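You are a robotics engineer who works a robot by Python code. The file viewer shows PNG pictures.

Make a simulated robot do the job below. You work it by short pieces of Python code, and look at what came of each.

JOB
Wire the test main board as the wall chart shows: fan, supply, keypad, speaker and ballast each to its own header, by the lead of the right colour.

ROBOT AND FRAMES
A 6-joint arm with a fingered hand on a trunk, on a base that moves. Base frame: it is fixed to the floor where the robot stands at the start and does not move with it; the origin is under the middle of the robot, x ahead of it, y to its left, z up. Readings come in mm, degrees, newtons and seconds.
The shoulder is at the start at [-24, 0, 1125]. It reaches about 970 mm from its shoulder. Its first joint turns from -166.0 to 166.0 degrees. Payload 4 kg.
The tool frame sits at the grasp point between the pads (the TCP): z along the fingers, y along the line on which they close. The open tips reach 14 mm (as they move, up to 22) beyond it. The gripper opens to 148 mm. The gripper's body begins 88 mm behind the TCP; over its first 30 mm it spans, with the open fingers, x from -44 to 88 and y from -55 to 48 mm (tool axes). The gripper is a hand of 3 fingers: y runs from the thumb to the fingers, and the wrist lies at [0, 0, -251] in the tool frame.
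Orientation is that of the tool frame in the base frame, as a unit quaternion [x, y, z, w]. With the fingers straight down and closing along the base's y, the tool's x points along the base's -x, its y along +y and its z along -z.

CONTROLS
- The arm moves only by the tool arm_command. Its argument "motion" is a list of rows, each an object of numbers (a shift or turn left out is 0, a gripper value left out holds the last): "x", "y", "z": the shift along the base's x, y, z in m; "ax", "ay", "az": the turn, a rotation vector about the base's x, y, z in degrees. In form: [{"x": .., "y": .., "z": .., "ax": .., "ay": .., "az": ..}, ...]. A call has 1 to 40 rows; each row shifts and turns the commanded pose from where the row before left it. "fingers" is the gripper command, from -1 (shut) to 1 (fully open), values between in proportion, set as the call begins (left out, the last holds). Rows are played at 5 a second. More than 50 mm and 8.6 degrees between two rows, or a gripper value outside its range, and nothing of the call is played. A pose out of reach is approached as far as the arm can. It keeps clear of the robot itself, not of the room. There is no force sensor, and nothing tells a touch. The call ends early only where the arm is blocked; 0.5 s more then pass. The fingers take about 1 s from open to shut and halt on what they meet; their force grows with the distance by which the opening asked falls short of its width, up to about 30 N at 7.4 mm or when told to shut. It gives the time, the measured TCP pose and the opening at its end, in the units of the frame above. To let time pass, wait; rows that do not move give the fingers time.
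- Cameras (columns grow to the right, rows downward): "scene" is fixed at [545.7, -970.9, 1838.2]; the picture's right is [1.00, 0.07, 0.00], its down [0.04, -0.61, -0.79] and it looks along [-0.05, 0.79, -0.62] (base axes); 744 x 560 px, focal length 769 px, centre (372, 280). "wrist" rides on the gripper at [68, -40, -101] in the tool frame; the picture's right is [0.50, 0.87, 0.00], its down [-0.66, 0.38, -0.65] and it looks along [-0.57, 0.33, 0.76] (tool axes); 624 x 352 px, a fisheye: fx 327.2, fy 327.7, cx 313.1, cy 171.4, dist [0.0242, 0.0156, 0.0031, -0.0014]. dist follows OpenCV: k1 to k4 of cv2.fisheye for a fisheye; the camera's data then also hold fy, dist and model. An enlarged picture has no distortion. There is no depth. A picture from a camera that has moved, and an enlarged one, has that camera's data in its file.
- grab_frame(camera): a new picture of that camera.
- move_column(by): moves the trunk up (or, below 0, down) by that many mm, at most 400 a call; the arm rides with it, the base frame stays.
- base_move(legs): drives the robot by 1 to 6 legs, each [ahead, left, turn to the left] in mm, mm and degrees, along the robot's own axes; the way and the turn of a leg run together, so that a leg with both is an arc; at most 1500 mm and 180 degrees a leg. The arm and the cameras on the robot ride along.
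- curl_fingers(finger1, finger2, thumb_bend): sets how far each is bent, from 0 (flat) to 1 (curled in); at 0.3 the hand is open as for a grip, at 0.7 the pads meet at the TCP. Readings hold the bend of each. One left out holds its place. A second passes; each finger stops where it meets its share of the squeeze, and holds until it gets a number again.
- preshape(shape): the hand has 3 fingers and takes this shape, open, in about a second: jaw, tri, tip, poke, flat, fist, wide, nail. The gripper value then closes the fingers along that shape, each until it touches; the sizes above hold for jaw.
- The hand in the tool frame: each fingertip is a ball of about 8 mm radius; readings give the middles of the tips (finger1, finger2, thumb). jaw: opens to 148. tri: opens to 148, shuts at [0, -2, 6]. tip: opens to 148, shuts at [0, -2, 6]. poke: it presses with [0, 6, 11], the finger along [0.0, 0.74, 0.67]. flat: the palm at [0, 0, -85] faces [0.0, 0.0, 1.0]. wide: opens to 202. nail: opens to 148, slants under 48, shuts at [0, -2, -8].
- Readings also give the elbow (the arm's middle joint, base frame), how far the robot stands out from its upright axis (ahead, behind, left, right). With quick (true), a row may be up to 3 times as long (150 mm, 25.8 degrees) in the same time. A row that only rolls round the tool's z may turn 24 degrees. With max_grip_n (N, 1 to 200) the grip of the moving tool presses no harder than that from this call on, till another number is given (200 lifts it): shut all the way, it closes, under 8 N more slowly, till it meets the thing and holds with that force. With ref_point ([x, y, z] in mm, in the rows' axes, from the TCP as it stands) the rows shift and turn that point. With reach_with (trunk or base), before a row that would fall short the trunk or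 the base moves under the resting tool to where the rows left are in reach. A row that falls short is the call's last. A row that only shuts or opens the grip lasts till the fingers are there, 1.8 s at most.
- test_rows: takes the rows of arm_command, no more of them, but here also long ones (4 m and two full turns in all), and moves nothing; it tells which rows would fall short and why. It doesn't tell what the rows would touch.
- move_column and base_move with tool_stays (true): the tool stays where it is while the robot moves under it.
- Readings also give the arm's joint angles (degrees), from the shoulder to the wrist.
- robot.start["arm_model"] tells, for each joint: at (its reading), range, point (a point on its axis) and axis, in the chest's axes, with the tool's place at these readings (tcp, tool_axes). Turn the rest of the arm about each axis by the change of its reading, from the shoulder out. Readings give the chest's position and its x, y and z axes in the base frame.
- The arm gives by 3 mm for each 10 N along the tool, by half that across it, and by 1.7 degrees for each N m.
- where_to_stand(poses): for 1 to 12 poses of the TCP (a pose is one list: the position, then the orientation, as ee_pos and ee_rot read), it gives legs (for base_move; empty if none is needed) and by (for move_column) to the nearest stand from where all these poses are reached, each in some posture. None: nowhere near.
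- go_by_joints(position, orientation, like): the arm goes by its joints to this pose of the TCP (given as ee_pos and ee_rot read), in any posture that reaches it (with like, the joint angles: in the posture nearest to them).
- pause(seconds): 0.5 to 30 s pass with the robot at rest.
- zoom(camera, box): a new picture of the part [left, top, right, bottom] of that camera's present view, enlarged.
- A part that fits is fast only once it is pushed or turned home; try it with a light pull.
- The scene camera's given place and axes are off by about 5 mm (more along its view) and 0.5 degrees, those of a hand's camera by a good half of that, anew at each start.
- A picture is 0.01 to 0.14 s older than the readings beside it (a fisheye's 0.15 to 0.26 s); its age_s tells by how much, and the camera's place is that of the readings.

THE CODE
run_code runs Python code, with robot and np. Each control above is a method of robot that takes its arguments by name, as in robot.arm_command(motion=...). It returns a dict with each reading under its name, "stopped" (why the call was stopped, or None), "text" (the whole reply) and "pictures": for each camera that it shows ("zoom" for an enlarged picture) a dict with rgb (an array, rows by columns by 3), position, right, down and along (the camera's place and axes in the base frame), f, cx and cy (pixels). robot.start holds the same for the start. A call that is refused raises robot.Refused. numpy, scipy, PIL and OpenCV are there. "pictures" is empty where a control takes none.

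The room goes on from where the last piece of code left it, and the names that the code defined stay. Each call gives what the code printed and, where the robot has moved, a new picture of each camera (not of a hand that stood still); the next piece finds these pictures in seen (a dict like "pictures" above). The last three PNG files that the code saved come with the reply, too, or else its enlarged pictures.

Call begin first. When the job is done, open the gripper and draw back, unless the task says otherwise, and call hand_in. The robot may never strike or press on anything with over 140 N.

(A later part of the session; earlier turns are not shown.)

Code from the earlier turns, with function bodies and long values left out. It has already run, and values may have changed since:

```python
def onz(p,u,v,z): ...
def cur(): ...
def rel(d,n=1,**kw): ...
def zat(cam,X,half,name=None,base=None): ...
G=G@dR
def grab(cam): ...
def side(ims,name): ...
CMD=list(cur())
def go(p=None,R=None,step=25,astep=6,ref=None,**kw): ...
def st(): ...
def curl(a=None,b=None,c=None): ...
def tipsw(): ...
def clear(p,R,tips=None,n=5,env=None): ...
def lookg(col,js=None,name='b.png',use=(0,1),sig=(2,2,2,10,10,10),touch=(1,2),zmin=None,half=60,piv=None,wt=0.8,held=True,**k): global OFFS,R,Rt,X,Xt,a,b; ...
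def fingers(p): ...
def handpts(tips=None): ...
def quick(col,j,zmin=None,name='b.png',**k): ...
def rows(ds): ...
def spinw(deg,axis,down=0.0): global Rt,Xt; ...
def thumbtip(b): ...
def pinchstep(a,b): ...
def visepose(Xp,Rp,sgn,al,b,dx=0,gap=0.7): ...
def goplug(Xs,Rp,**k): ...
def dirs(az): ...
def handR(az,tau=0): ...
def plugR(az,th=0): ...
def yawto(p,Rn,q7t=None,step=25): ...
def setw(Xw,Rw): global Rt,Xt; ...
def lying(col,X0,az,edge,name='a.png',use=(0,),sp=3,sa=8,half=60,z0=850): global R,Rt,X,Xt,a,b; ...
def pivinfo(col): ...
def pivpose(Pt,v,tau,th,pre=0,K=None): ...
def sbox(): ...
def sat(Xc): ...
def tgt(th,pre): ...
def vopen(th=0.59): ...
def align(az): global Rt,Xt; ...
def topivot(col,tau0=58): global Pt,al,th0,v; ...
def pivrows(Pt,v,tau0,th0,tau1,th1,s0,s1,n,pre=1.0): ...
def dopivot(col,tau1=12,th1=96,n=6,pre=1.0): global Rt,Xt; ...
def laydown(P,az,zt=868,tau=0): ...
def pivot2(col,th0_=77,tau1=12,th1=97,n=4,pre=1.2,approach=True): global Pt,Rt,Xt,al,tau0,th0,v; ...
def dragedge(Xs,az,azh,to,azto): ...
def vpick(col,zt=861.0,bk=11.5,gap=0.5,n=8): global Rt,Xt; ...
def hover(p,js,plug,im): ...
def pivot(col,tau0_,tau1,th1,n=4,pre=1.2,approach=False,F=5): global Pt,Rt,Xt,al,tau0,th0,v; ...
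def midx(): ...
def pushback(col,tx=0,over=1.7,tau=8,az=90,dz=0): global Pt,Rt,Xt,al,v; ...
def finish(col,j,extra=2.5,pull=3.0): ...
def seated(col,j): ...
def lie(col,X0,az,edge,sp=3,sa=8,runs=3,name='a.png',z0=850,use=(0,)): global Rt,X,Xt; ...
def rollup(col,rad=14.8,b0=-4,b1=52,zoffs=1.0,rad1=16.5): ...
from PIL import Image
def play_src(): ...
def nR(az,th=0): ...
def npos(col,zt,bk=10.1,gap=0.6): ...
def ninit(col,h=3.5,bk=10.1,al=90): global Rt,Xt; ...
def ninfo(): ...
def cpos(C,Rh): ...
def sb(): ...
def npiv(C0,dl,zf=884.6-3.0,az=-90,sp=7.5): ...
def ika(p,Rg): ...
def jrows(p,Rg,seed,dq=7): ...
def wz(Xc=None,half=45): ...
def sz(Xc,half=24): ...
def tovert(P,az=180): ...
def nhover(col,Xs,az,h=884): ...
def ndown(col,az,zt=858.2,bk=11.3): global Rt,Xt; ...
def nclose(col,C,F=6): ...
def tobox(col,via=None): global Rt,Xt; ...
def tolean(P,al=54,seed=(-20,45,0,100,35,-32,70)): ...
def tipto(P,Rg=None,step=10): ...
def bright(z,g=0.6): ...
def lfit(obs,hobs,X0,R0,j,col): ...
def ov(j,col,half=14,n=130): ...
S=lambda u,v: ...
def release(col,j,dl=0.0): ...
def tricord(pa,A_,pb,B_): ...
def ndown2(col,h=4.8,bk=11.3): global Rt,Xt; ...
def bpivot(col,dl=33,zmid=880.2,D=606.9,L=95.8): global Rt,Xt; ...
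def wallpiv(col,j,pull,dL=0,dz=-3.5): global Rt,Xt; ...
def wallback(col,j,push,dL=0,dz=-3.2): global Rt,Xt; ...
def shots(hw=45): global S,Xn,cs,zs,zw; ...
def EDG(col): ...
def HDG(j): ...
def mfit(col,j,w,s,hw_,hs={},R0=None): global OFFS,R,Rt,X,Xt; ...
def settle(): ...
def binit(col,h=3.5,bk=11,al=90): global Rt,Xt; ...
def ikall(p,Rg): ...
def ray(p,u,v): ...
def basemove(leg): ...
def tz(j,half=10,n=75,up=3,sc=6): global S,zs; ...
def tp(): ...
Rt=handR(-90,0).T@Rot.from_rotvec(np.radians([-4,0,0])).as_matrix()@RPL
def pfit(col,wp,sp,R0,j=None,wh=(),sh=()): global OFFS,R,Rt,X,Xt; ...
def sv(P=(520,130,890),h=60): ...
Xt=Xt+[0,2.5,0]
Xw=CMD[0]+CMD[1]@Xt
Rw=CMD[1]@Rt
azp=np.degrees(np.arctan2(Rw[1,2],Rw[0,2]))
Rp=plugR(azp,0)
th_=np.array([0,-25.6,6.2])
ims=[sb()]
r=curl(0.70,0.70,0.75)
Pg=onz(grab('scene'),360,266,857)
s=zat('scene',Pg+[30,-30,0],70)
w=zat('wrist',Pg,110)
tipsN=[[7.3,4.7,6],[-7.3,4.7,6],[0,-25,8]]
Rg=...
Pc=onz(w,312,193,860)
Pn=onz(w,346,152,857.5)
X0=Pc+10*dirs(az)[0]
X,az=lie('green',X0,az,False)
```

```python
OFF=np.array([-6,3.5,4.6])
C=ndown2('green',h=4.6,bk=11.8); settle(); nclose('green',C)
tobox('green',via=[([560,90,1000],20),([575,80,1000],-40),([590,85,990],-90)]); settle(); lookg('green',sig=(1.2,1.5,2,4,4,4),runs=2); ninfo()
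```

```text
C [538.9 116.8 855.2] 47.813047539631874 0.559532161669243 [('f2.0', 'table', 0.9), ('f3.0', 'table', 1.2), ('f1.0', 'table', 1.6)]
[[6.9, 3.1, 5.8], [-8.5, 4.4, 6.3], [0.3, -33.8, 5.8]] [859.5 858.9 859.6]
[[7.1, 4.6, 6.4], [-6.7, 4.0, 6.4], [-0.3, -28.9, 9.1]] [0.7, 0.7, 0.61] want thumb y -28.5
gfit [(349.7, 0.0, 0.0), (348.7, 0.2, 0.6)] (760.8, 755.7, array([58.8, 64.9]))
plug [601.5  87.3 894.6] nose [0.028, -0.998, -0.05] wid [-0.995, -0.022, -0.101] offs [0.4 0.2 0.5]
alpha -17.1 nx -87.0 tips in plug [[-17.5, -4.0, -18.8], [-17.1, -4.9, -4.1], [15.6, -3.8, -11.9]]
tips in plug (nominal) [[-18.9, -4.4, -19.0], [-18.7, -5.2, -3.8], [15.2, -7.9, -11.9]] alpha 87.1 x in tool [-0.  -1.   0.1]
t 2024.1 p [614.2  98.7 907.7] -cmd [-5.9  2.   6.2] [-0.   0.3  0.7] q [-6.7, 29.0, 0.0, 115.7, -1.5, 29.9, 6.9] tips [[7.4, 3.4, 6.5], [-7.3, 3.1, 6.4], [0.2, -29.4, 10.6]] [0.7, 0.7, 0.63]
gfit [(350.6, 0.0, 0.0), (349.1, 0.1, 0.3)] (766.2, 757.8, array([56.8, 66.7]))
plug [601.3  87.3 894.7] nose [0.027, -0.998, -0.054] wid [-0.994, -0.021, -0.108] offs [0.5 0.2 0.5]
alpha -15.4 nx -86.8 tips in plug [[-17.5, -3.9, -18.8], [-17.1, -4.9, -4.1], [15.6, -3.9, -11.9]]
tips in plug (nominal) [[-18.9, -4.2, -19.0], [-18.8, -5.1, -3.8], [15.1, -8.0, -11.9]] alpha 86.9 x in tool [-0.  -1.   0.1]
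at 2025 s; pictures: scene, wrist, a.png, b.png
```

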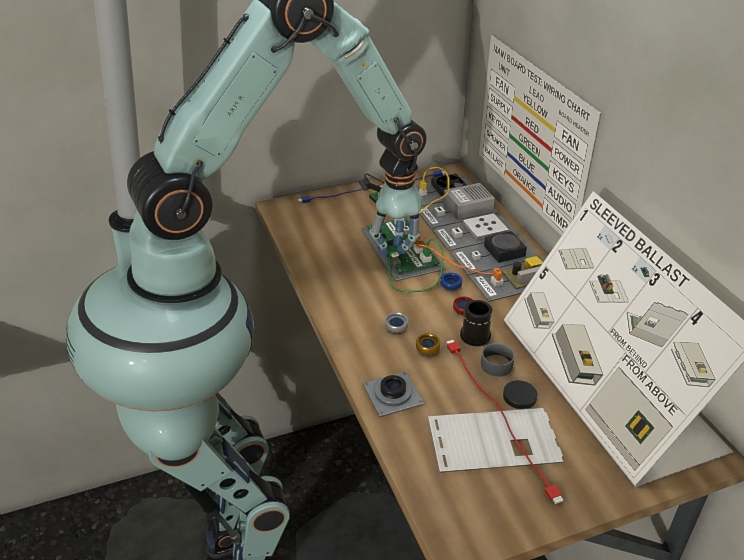

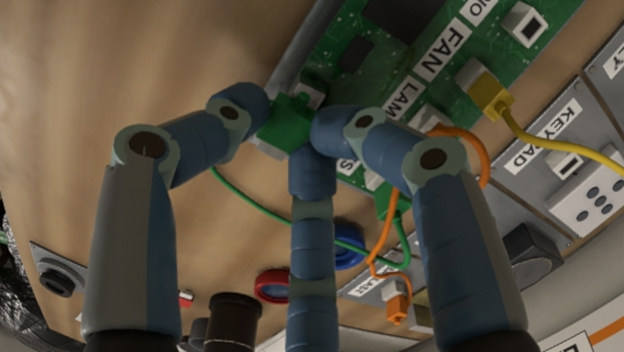

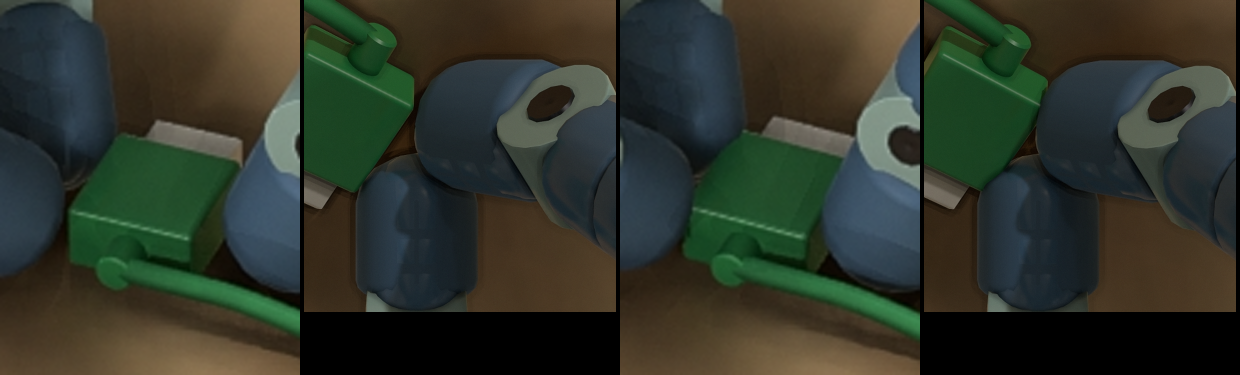

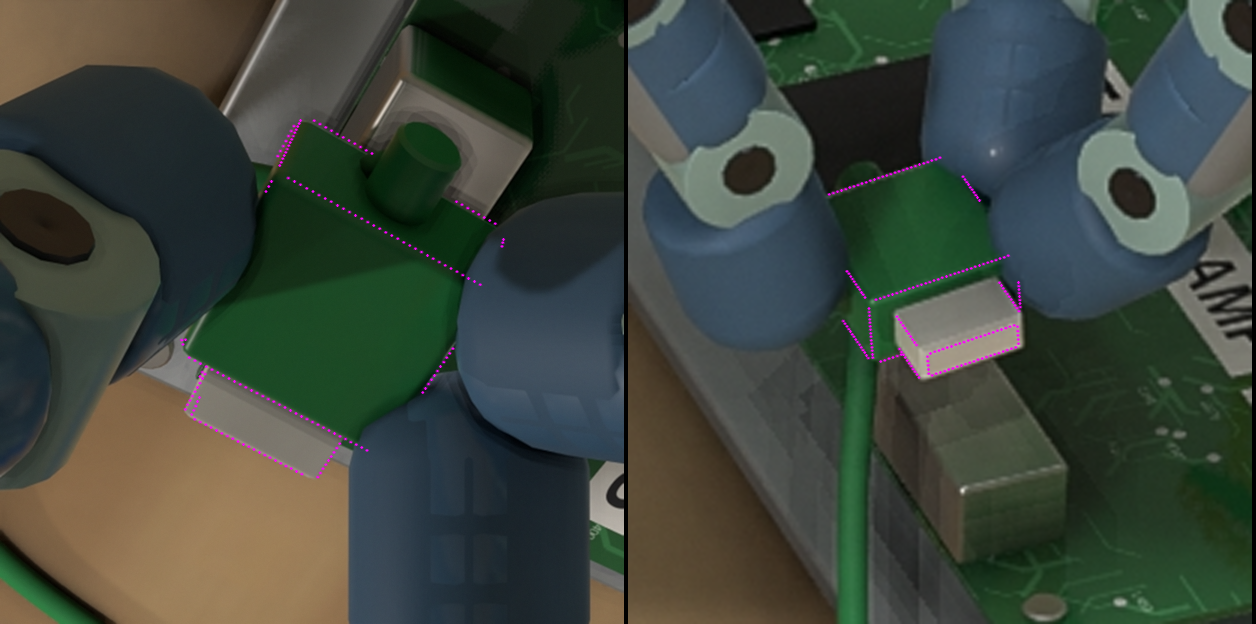

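```python
bpivot('green',dl=35,zmid=881.3); settle(); lookg('green',sig=(1.2,1.2,1.5,4,4,4),runs=2); ninfo()
```

```text
[613.9  95.1 891.5] dz 6.488179883698422
gfit [(343.3, 0.0, 0.0), (342.8, 0.0, 0.1)] (661.7, 656.4, array([54.2, 92.5]))
plug [608.2  85.8 882.1] nose [0.284, -0.955, 0.08] wid [-0.941, -0.294, -0.167] offs [ 0.2 -0.1  0. ]
alpha -30.4 nx -56.6 tips in plug [[-17.5, 7.3, -12.3], [-17.6, 0.7, -0.2], [13.4, 2.2, -13.5]]
tips in plug (nominal) [[-18.9, 8.2, -12.7], [-16.8, 0.1, -0.0], [12.2, -1.6, -15.0]] alpha 60.3 x in tool [-0.1 -0.9  0.3]
t 2029.1 p [619.1 100.6 885.6] -cmd [-6.9  2.   5.9] [0.4 0.7 0.2] q [-23.3, 41.5, 0.0, 106.1, -44.4, 52.5, 58.2] tips [[6.6, 3.4, 5.9], [-7.0, 5.6, 6.2], [0.6, -27.0, 10.7]] [0.7, 0.7, 0.65]
gfit [(331.8, 0.0, 0.0), (326.9, 0.7, 2.4)] (639.0, 601.6, array([59.2, 93.1]))
plug [607.7  85.2 882.6] nose [0.31, -0.947, 0.09] wid [-0.924, -0.322, -0.208] offs [ 0.5 -0.1  0.1]
alpha -33.1 nx -56.3 tips in plug [[-18.1, 8.7, -12.0], [-16.6, 1.2, -0.6], [12.5, 2.2, -14.0]]
tips in plug (nominal) [[-19.4, 9.6, -12.4], [-17.3, 1.4, 0.2], [11.1, -1.5, -15.5]] alpha 60.8 x in tool [-0.1 -0.9  0.4]
at 2030 s; pictures: scene, wrist, a.png, b.png
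```

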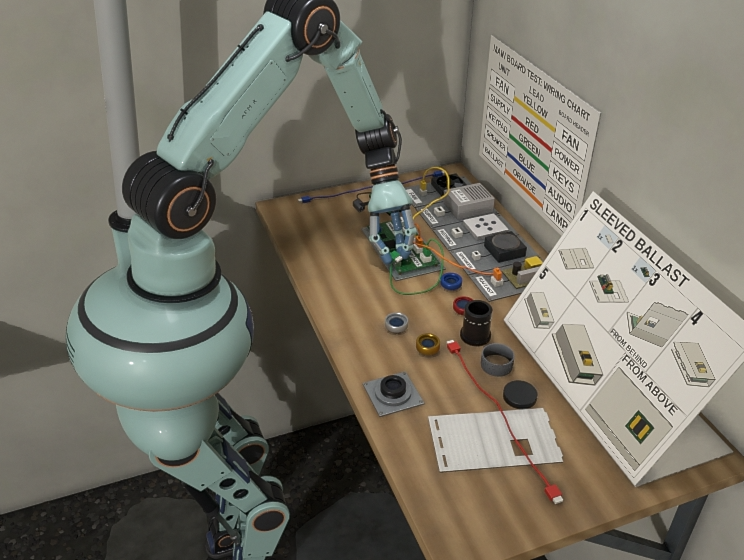

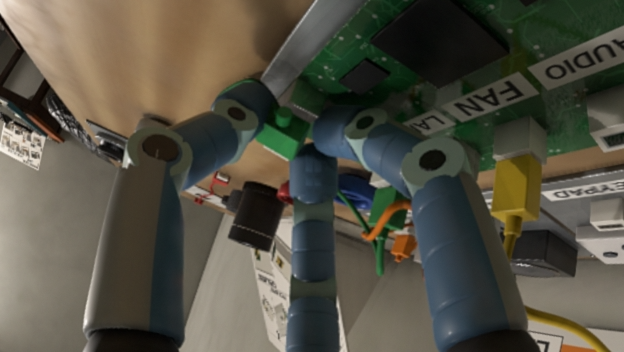

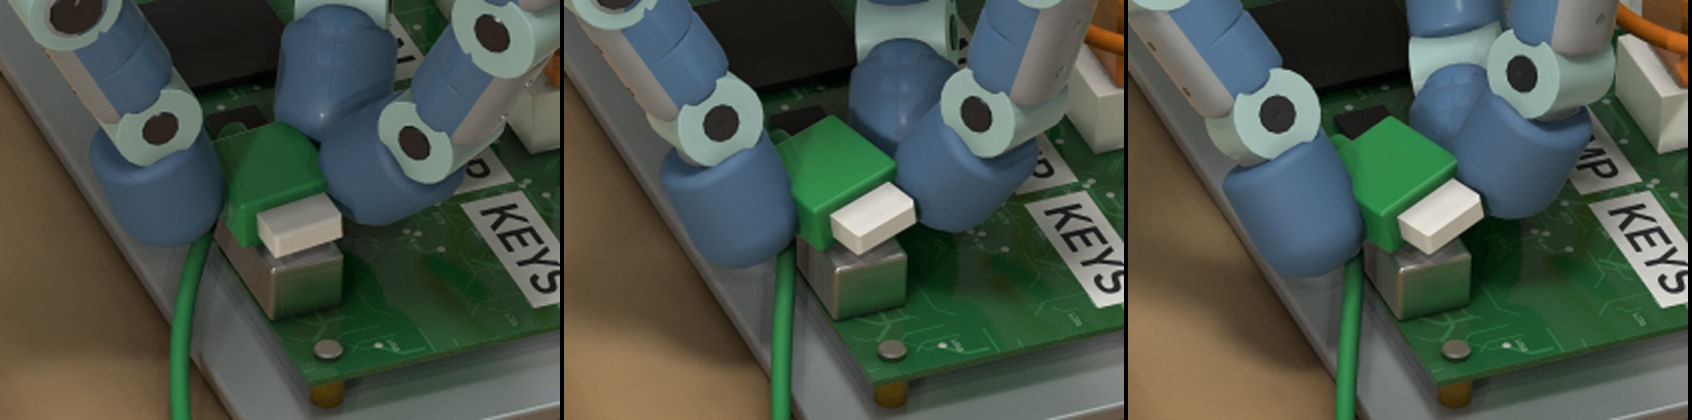

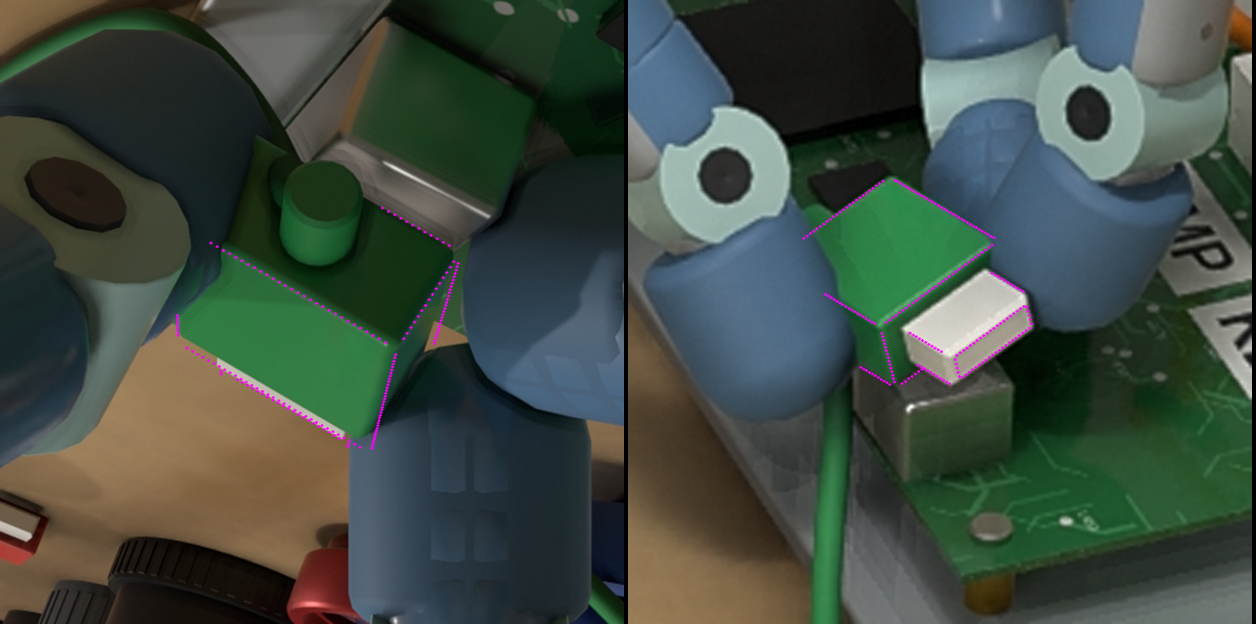

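```python
rel([0,0,14],3); go(CMD[0]+[-10,0,45],handR(-90,-12),step=10,astep=6); go([570,80,990],handR(-120,0),step=15,astep=7); ims=[sv((590,60,930),100)]
go([545,70,990],handR(-190,0),step=15,astep=7); go([535,110,960],handR(-235,0),step=15,astep=7); settle(); ims+=[sv((570,70,920),100),wz(half=70)]; side(ims,'a.png'); st()
```

```text
t 2038.6 p [528.5 112.4 965.8] -cmd [-6.5  2.4  5.8] [ 0.2 -0.1  0.9] q [-10.3, 13.1, 0.0, 130.9, -1.6, 30.3, 155.4] tips [[6.5, 4.0, 5.3], [-6.5, 3.7, 6.4], [0.5, -23.8, 11.8]] [0.7, 0.7, 0.68]
at 2039 s; pictures: scene, wrist, a.png
```

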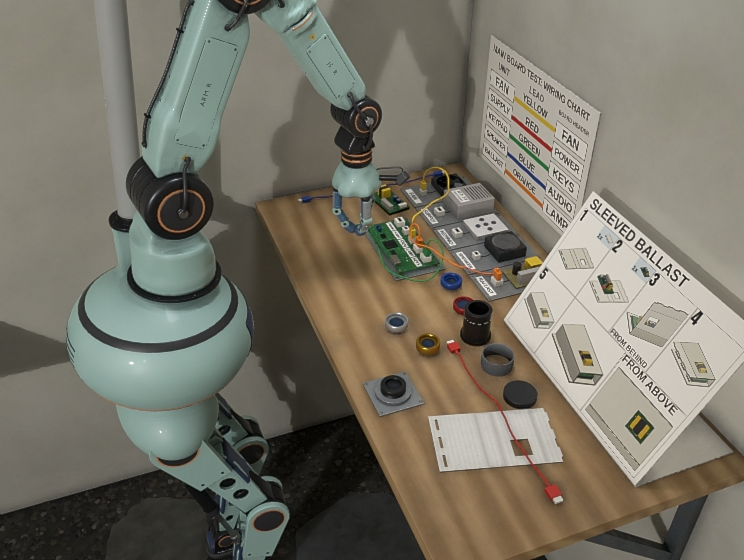

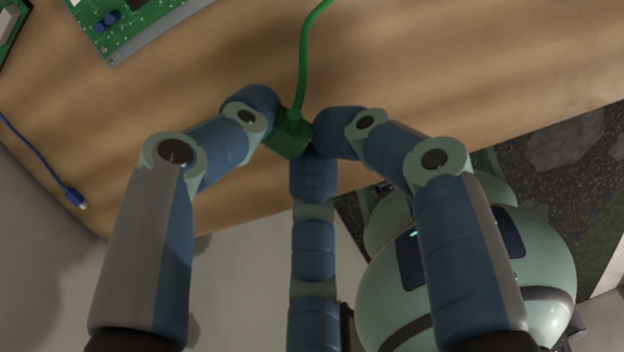

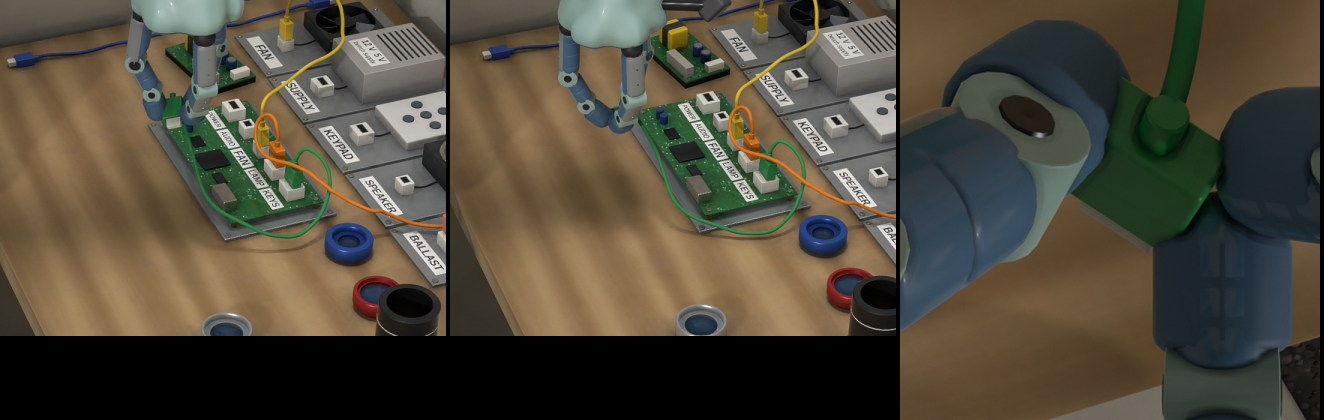

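```python
go(np.array([535,110,876.5])-OFF,None,step=12); settle(); print(cur()[0]-CMD[0],tipsw()[:,2]); ims=[wz(half=70)]
rel([0,0,-3]); curl(0.66,0.66,0.55); settle(); ims+=[wz(half=70)]; rel([0,0,30],3); curl(0.70,0.70,0.55); settle(); ims+=[wz(half=90)]; side(ims,'a.png')
z=zat('scene',np.array([550,90,860.]),60); Image.fromarray(z['rgb']).save('b.png')
```

```text
[-5.4  0.8  3.9] [870.5 869.4 864.1]
at 2047 s; pictures: scene, wrist, a.png, b.png
```

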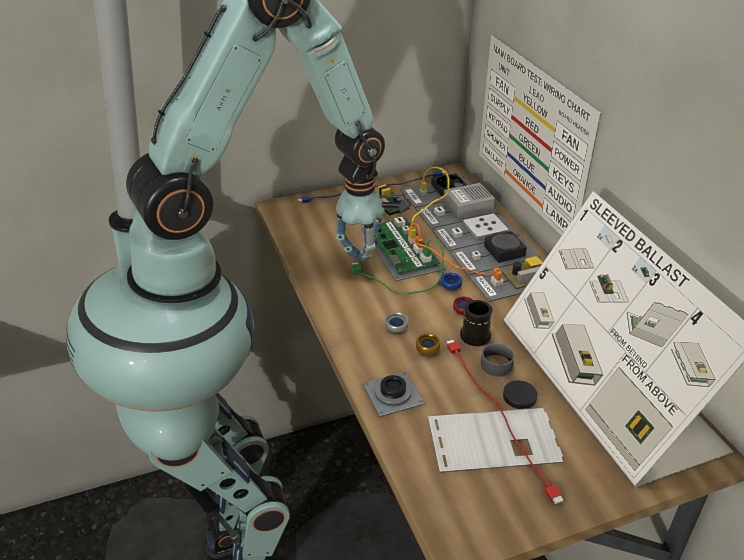

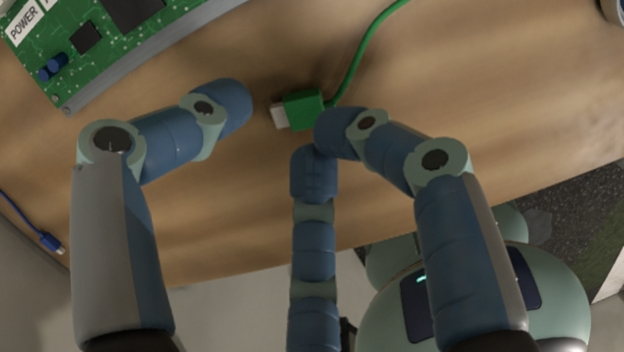

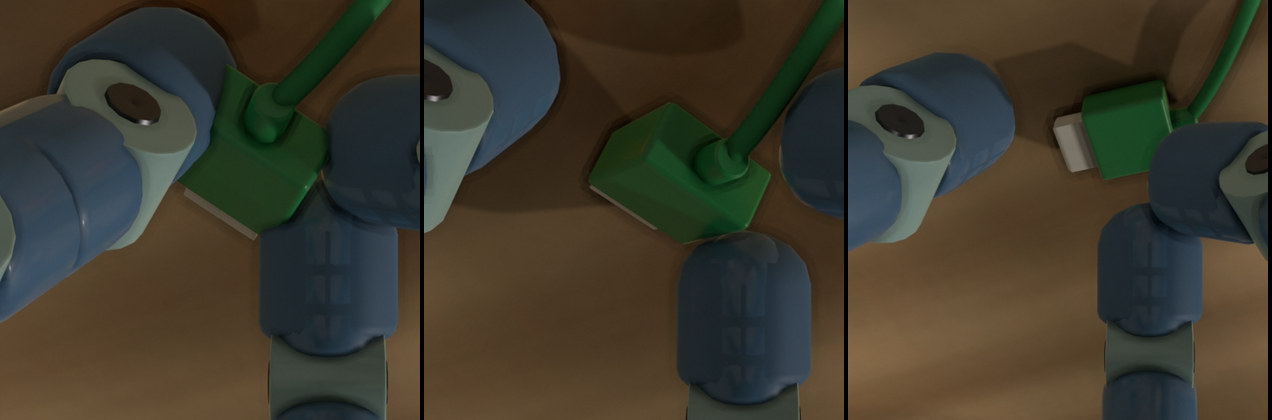

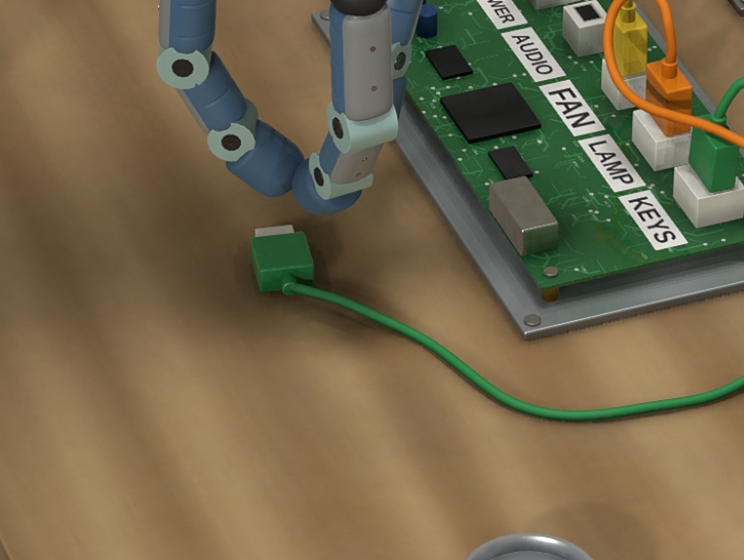

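```python
Pc=onz(z,283,247,860); Pn=onz(z,274,230,857.5); az=np.degrees(np.arctan2(*(Pn-Pc)[1::-1])); print(Pc,Pn,az)
rel([-3,8,0]); settle(); X,az=lie('green',Pc+10*dirs(az)[0],az,False)
```

```text
[528.3 118.1 860. ] [529.9 131.6 857.5] 83.24747299955567
gfit [(218.7, 0.0, 0.0), (218.6, 0.1, 0.1), (218.5, 0.0, 0.0)] (420.7, 417.5, array([94.]))
plug [529.8 128.  855. ] nose [0.192, 0.981, 0.043] wid [0.981, -0.191, -0.019] offs [0. 0. 0.]
alpha 93.0 nx -42.9 tips in plug [[5.6, -45.5, -16.5], [-5.4, -44.8, -6.8], [28.0, -44.6, 17.4]]
az 78.9 X [530.1 127.9 855.4] in tool [-9.8 -5.1 50.3] tool-cmd [-6.4  2.3  6.8]
at 2048 s; pictures: scene, wrist, a.png
```

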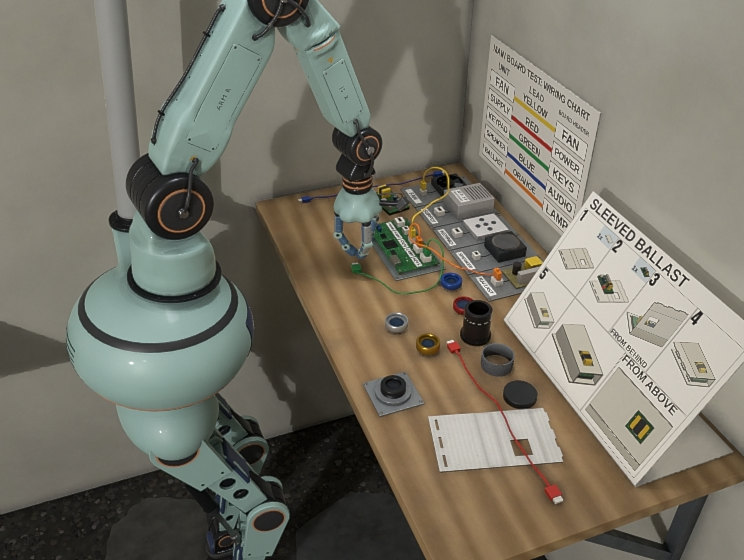

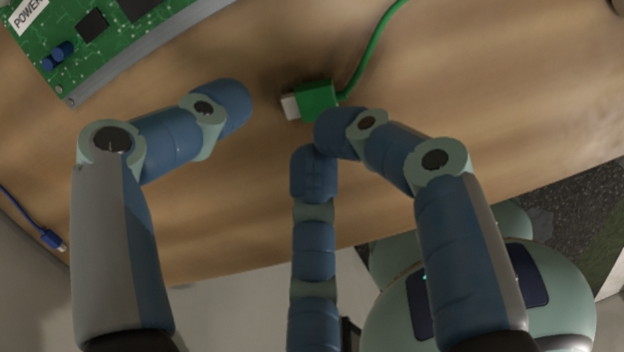

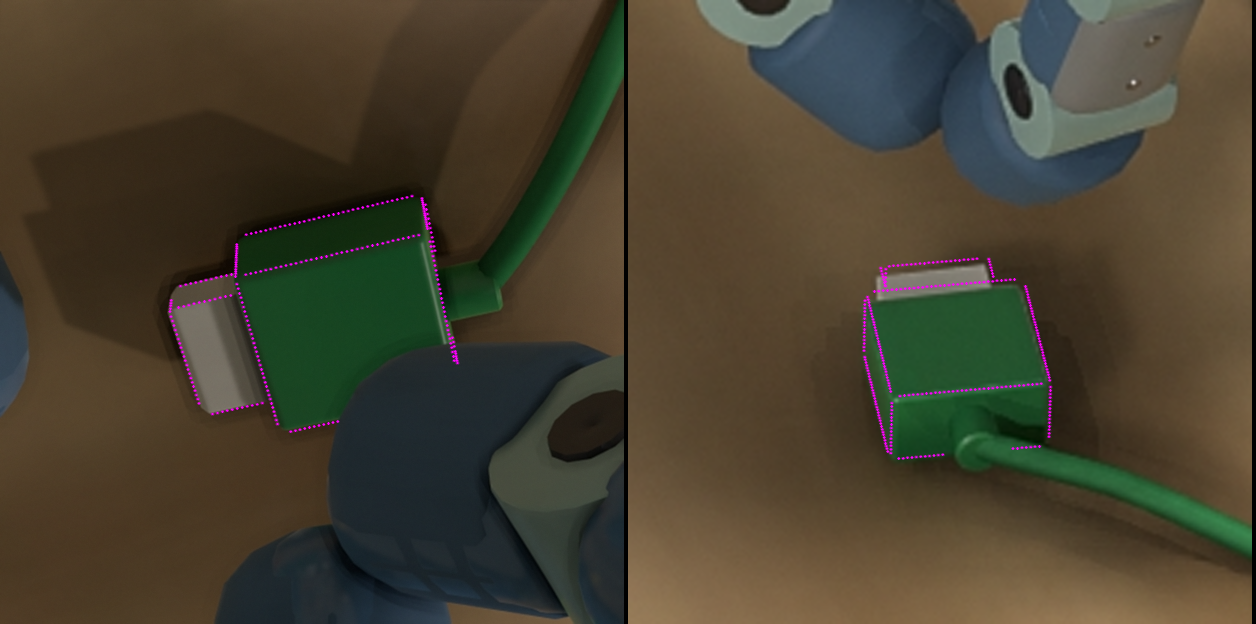

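```python
r=curl(0.70,0.70,0.45); th_=np.array(r['fingertips'][2]); print(th_); th_=np.array([0,-54,6.]); Rg=handR(125,0); OFF=np.array([-6,2.3,5.2])
go(np.array([550,130,885])-OFF,Rg,ref=th_,step=10); go(np.array([550,130,859.8])-OFF,Rg,ref=th_,step=5); settle(); print(tipsw()); ims=[sv((530,120,860),30)]
rel([-10,0,0],4); settle(); ims+=[sv((530,120,860),30)]; rel([-9,-1,0],4); settle(); ims+=[sv((530,120,860),30)]; side(ims,'a.png')
rel([3,2,5]); rel([0,0,25],3); settle(); z=zat('scene',np.array([530,110,860.]),40); Image.fromarray(z['rgb']).save('b.png')
```

```text
[  0.6 -54.1   6.1]
[[504.6  91.2 860. ]
 [495.7 102.8 859.9]
 [547.6 130.7 860.2]]
at 2058 s; pictures: scene, wrist, a.png, b.png
```

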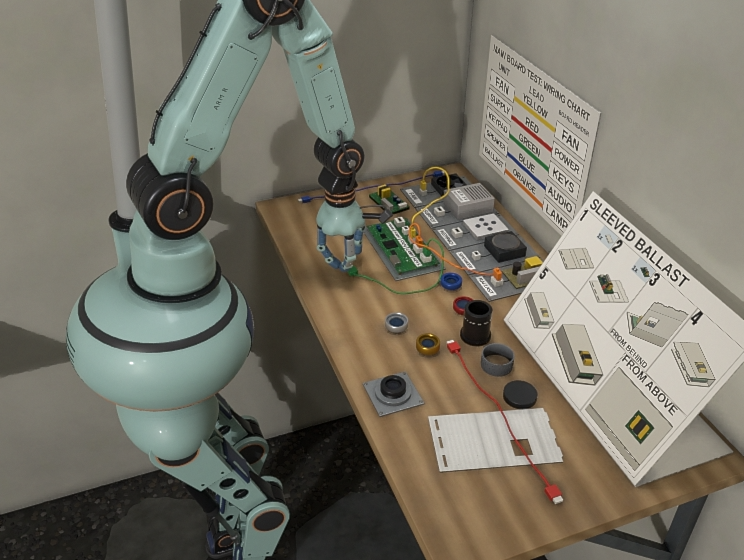

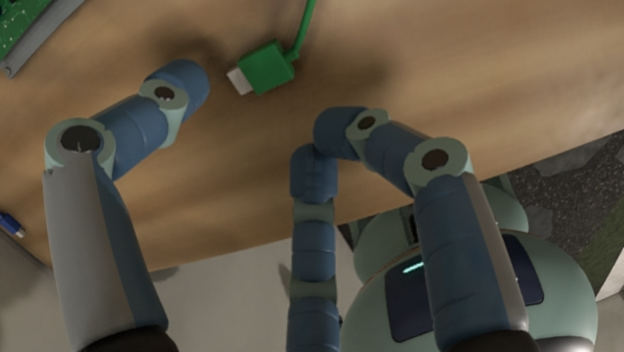

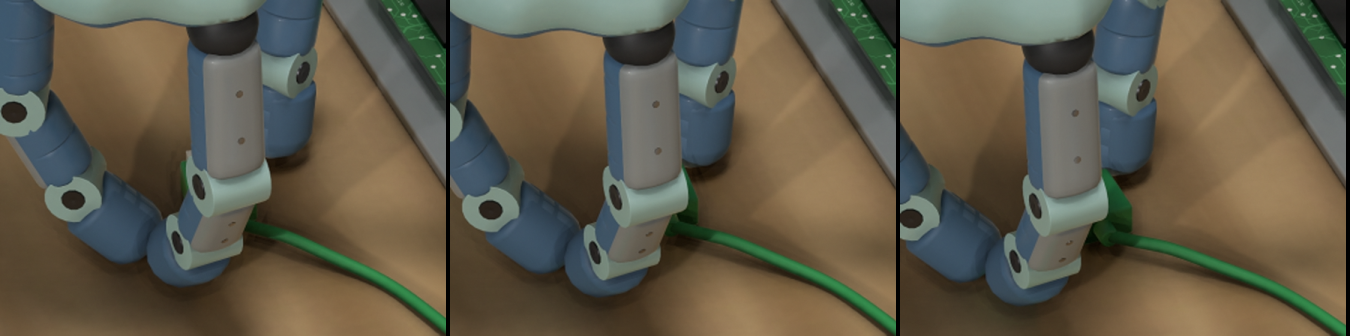

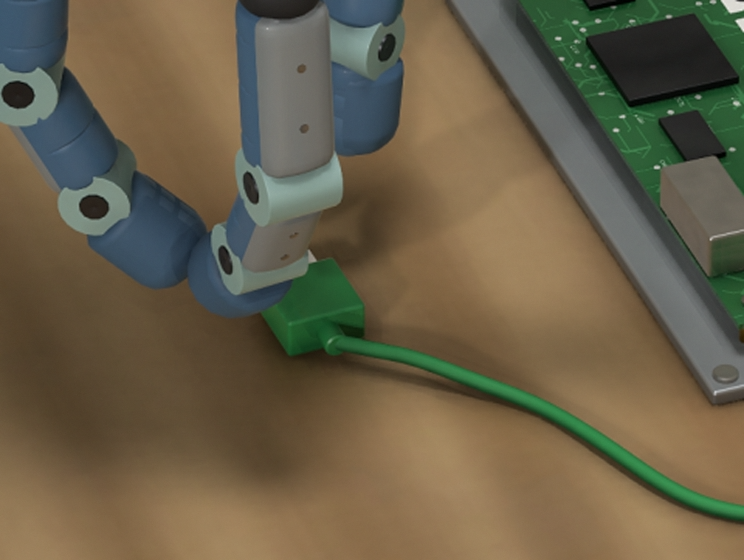

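```python
w=grab('wrist'); X0=onz(w,249,76,858); print(X0); X,az=lie('green',X0,96,False)
a_,l_=dirs(az); P0=X+5.5*a_-19*l_; print(P0)
go(np.r_[P0[:2],880]-OFF,Rg,ref=th_,step=10); go(np.r_[P0[:2],859.5]-OFF,Rg,ref=th_,step=5); d=dirs(az+12)[1]
rel(d*22,8); settle(); rel(-d*3+[0,0,5]); rel([0,0,25],3); settle(); side([wz(X,90)],'b.png')
```

```text
[517.7 121.7 858. ]
gfit [(268.3, 0.0, 0.0), (268.0, 0.1, 0.2), (267.9, 0.7, 2.8)] (527.9, 525.3, array([111.6]))
plug [516.7 123.6 854.1] nose [-0.04, 0.999, -0.017] wid [0.998, 0.039, -0.039] offs [0. 0. 0.]
alpha 87.8 nx -56.3 tips in plug [[-28.8, -33.3, -31.3], [-37.3, -33.1, -19.3], [15.7, -35.9, 6.4]]
az 92.3 X [516.9 123.4 854.8] in tool [ -2.6 -35.9  40.5] tool-cmd [-6.5  2.3  4.5]
[535.7 129.7 854.8]
at 2065 s; pictures: scene, wrist, a.png, b.png
```

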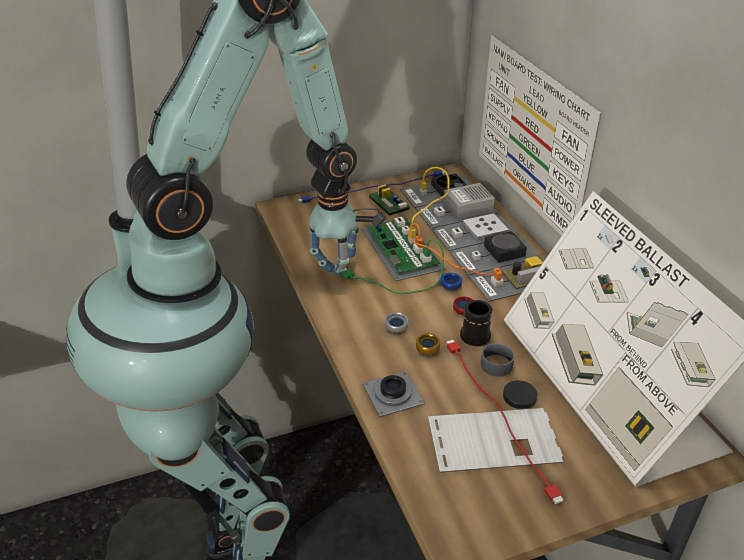

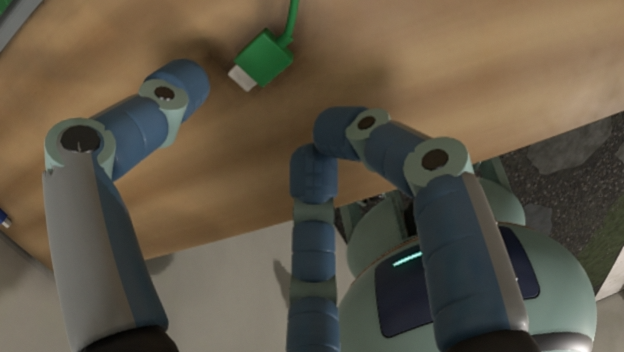

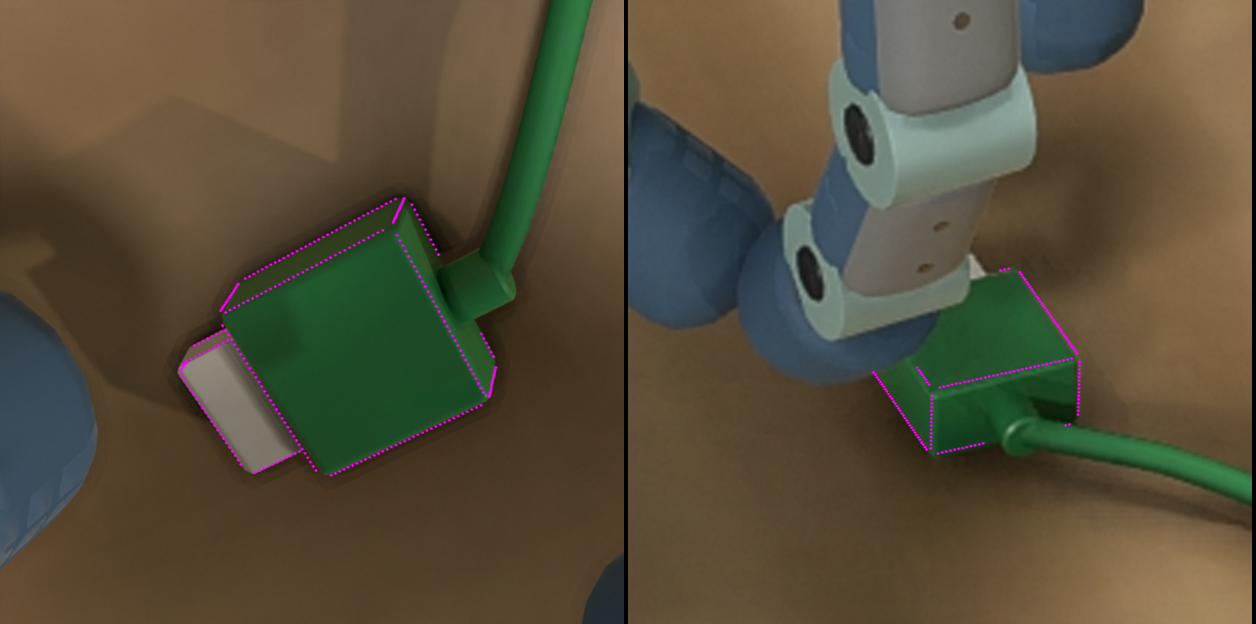

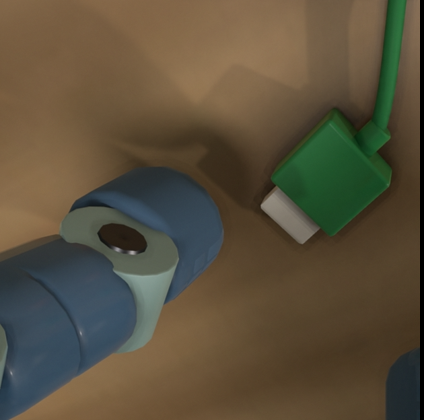

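```python
w=grab('wrist'); X0=onz(w,249,73,858); X,az=lie('green',X0,110,False); st()
for az_ in (az,az+4):
    Rg=handR(az_,0); print(az_,ikall(X-11.8*dirs(az)[0]+[0,0,4.6]-OFF-Rg@[0,-15,6],Rg))
for az_ in (100,105,110):
  for t_ in (0,-15,-36):
    Rg=handR(az_,t_); p=np.array([606.9,93,880.5])-Rg@[0,-12,6]; print(az_,t_,ikall(p-OFF,Rg),clear(p,Rg,[[7.3,4.7,6],[-7.3,4.7,6],[0,-28,9]],n=4))
```

```text
gfit [(265.6, 0.0, 0.0), (265.5, 0.0, 0.1), (265.3, 0.1, 0.0)] (512.0, 511.1, array([112.8]))
plug [501.9 115.1 854.5] nose [-0.292, 0.956, 0.028] wid [0.956, 0.293, -0.017] offs [0. 0. 0.]
alpha 94.5 nx -71.0 tips in plug [[-36.4, -35.0, -19.4], [-41.5, -34.4, -5.7], [16.4, -35.4, 5.6]]
az 107.0 X [502.2 114.9 855.3] in tool [ -0.1 -36.5  40.5] tool-cmd [-6.4  1.5  5.3]
t 2064.6 p [472.7  93.7 895.3] -cmd [-6.3  2.   5. ] [ 0.2 -0.1  1. ] q [-8.3, 19.6, 0.0, 142.3, -2.8, 12.4, 154.8] tips [[7.2, 3.9, 6.1], [-7.4, 4.3, 6.2], [0.6, -54.1, 6.1]] [0.7, 0.7, 0.45]
107.0143018941957 []
111.0143018941957 [[-8.0, 27.0, 0.0, 138.0, -5.0, 9.0, 172.0]]
100 0 [] [('f3.0', 'usb', 1.1), ('f1.0', 'usb', 1.6), ('f2.0', 'usb', 3.8), ('f3.0', 'pcb', 6.0)]
100 -15 [[3.0, 33.0, 0.0, 117.0, 29.0, 32.0, 140.0]] [('f1.0', 'usb', 0.8), ('f3.0', 'usb', 1.0), ('f2.0', 'usb', 4.7), ('f3.0', 'pcb', 6.1)]
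100 -36 [[13.0, 41.0, 0.0, 110.0, 46.0, 50.0, 118.0]] [('f1.0', 'usb', 0.4), ('f3.0', 'usb', 1.0), ('f2.0', 'usb', 6.0), ('f3.0', 'pcb', 6.6)]
105 0 [[-5.0, 31.0, 0.0, 119.0, -1.0, 24.0, 171.0]] [('f1.0', 'usb', 0.8), ('f3.0', 'usb', 0.8), ('f2.0', 'usb', 4.1), ('f3.0', 'pcb', 6.0)]
105 -15 [[3.0, 33.0, 0.0, 116.0, 27.0, 33.0, 137.0]] [('f1.0', 'usb', -0.1), ('f3.0', 'usb', 0.7), ('f2.0', 'usb', 4.9), ('f3.0', 'pcb', 6.1)]
105 -36 [[13.0, 42.0, 0.0, 108.0, 42.0, 53.0, 117.0]] [('f1.0', 'usb', -0.4), ('f3.0', 'usb', 0.6), ('f2.0', 'usb', 6.1), ('f3.0', 'pcb', 6.6)]
110 0 [[-5.0, 31.0, 0.0, 119.0, -1.0, 24.0, 166.0]] [('f1.0', 'usb', -0.0), ('f3.0', 'usb', 0.4), ('f2.0', 'usb', 4.2), ('f3.0', 'pcb', 6.0)]
110 -15 [[3.0, 34.0, 0.0, 114.0, 25.0, 35.0, 135.0]] [('f1.0', 'usb', -1.0), ('f3.0', 'usb', 0.2), ('f2.0', 'usb', 5.1), ('f3.0', 'pcb', 6.1)]
110 -36 [[12.0, 43.0, 0.0, 105.0, 39.0, 55.0, 117.0]] [('f1.0', 'usb', -1.4), ('f3.0', 'usb', 0.0), ('f1.1', 'pcb', 5.8), ('f1.0', 'pcb', 6.1)]
at 2065 s; pictures: a.png
```

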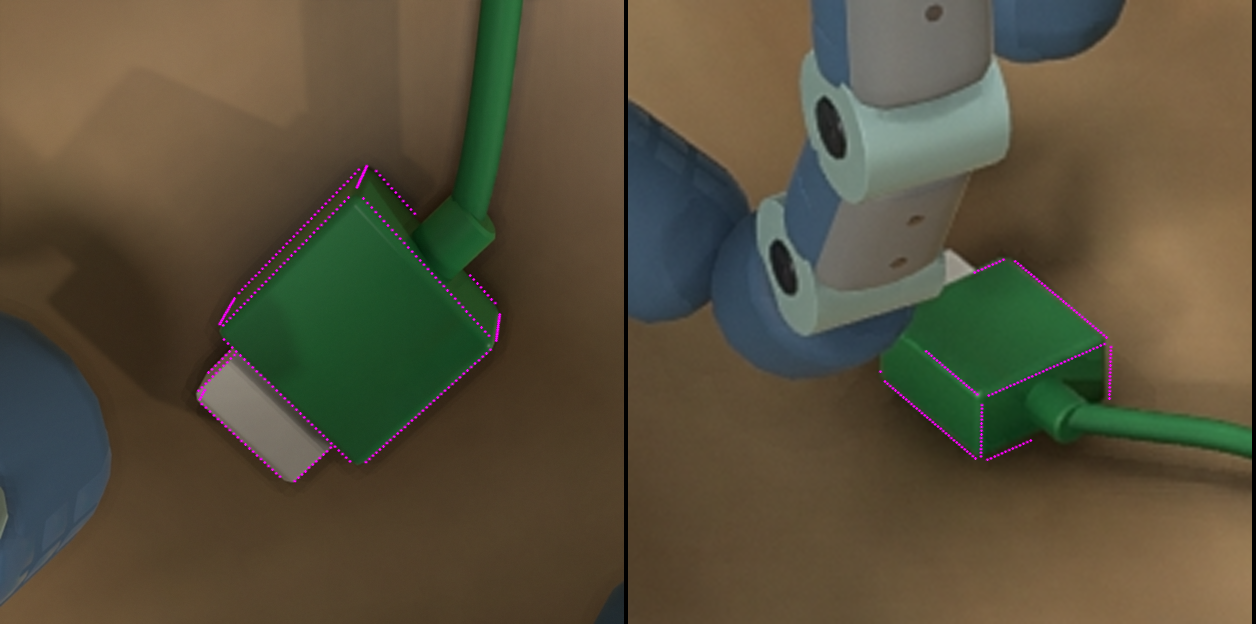

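```python
Xw=CMD[0]+CMD[1]@Xt; Rw=CMD[1]@Rt; Rg=handR(az,-3.5); Rp=nR(az,0); C=Xw-11.6*Rp[:,2]-4.9*Rp[:,1]; m=np.array([0,4.3-8.5-9.6-1.5,6])
print(ikall(C-Rg@m,Rg),ikall(C+[0,0,25]-Rg@m,Rg))
go(C+[0,0,27],Rg,ref=m,step=8,astep=3); curl(None,None,0.567); settle(); st(); go(C,Rg,ref=m,step=4); settle(); print(tipsw()[:,2]); nclose('green',C)
rel([0,0,8],2); rel([0,0,32],3); ninit('green',h=5.2,bk=11.5,al=86.5); Cc=Xt-10.1*Rt[:,2]
go(np.array([560,80,925])-OFF,handR(102,-10),ref=Cc,step=10,astep=4); go(np.array([606.9,93,910])-OFF,handR(98,-12),ref=Cc,step=10,astep=4); go(np.array([606.9,93,895])-OFF,None,ref=Cc,step=8); settle()
lookg('green',sig=(1.2,1.5,2,4,4,4),runs=3); ninfo(); st()
```

```text
[[-6.0, 28.0, 0.0, 137.0, 16.0, 11.0, 153.0]] [[-6.0, 23.0, 0.0, 138.0, 11.0, 15.0, 157.0]]
t 2068.1 p [492.1 100.  891.9] -cmd [-5.6  3.2  4.2] [-0.   0.   0.8] q [-6.3, 21.7, 0.0, 138.4, 10.8, 15.2, 157.6] tips [[7.2, 3.9, 6.1], [-7.4, 4.3, 6.2], [0.4, -34.5, 5.2]] [0.7, 0.7, 0.56]
[858.2 859.  859.5]
[[7.0, 5.3, 6.5], [-6.5, 4.8, 5.9], [0.6, -27.7, 7.3]] [0.7, 0.7, 0.61] want thumb y -28.5
gfit [(166.7, 0.0, 0.0), (166.3, 0.0, 0.2), (165.9, 0.1, 0.1)] (332.4, 322.1, array([57.5, 13.9]))
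plug [606.8 102.8 896.6] nose [-0.163, 0.962, 0.218] wid [0.985, 0.17, -0.017] offs [-0.6 -0.  -0.4]
alpha -122.8 nx -89.3 tips in plug [[-19.2, -5.0, -18.2], [-17.9, -5.8, -2.2], [15.6, -3.7, -10.1]]
tips in plug (nominal) [[-18.3, -5.3, -17.6], [-18.1, -5.2, -2.4], [15.6, -5.6, -10.3]] alpha 90.4 x in tool [-0. -1.  0.]
t 2078.8 p [596.1  88.5 905.4] -cmd [-5.3  2.8  4.8] [ 0.2 -0.3  0.8] q [1.8, 28.6, 0.0, 118.8, 24.1, 31.3, 147.9] tips [[8.2, 5.6, 6.3], [-7.8, 4.4, 5.4], [-0.3, -29.1, 8.4]] [0.69, 0.7, 0.61]
at 2079 s; pictures: scene, wrist, a.png, b.png
```

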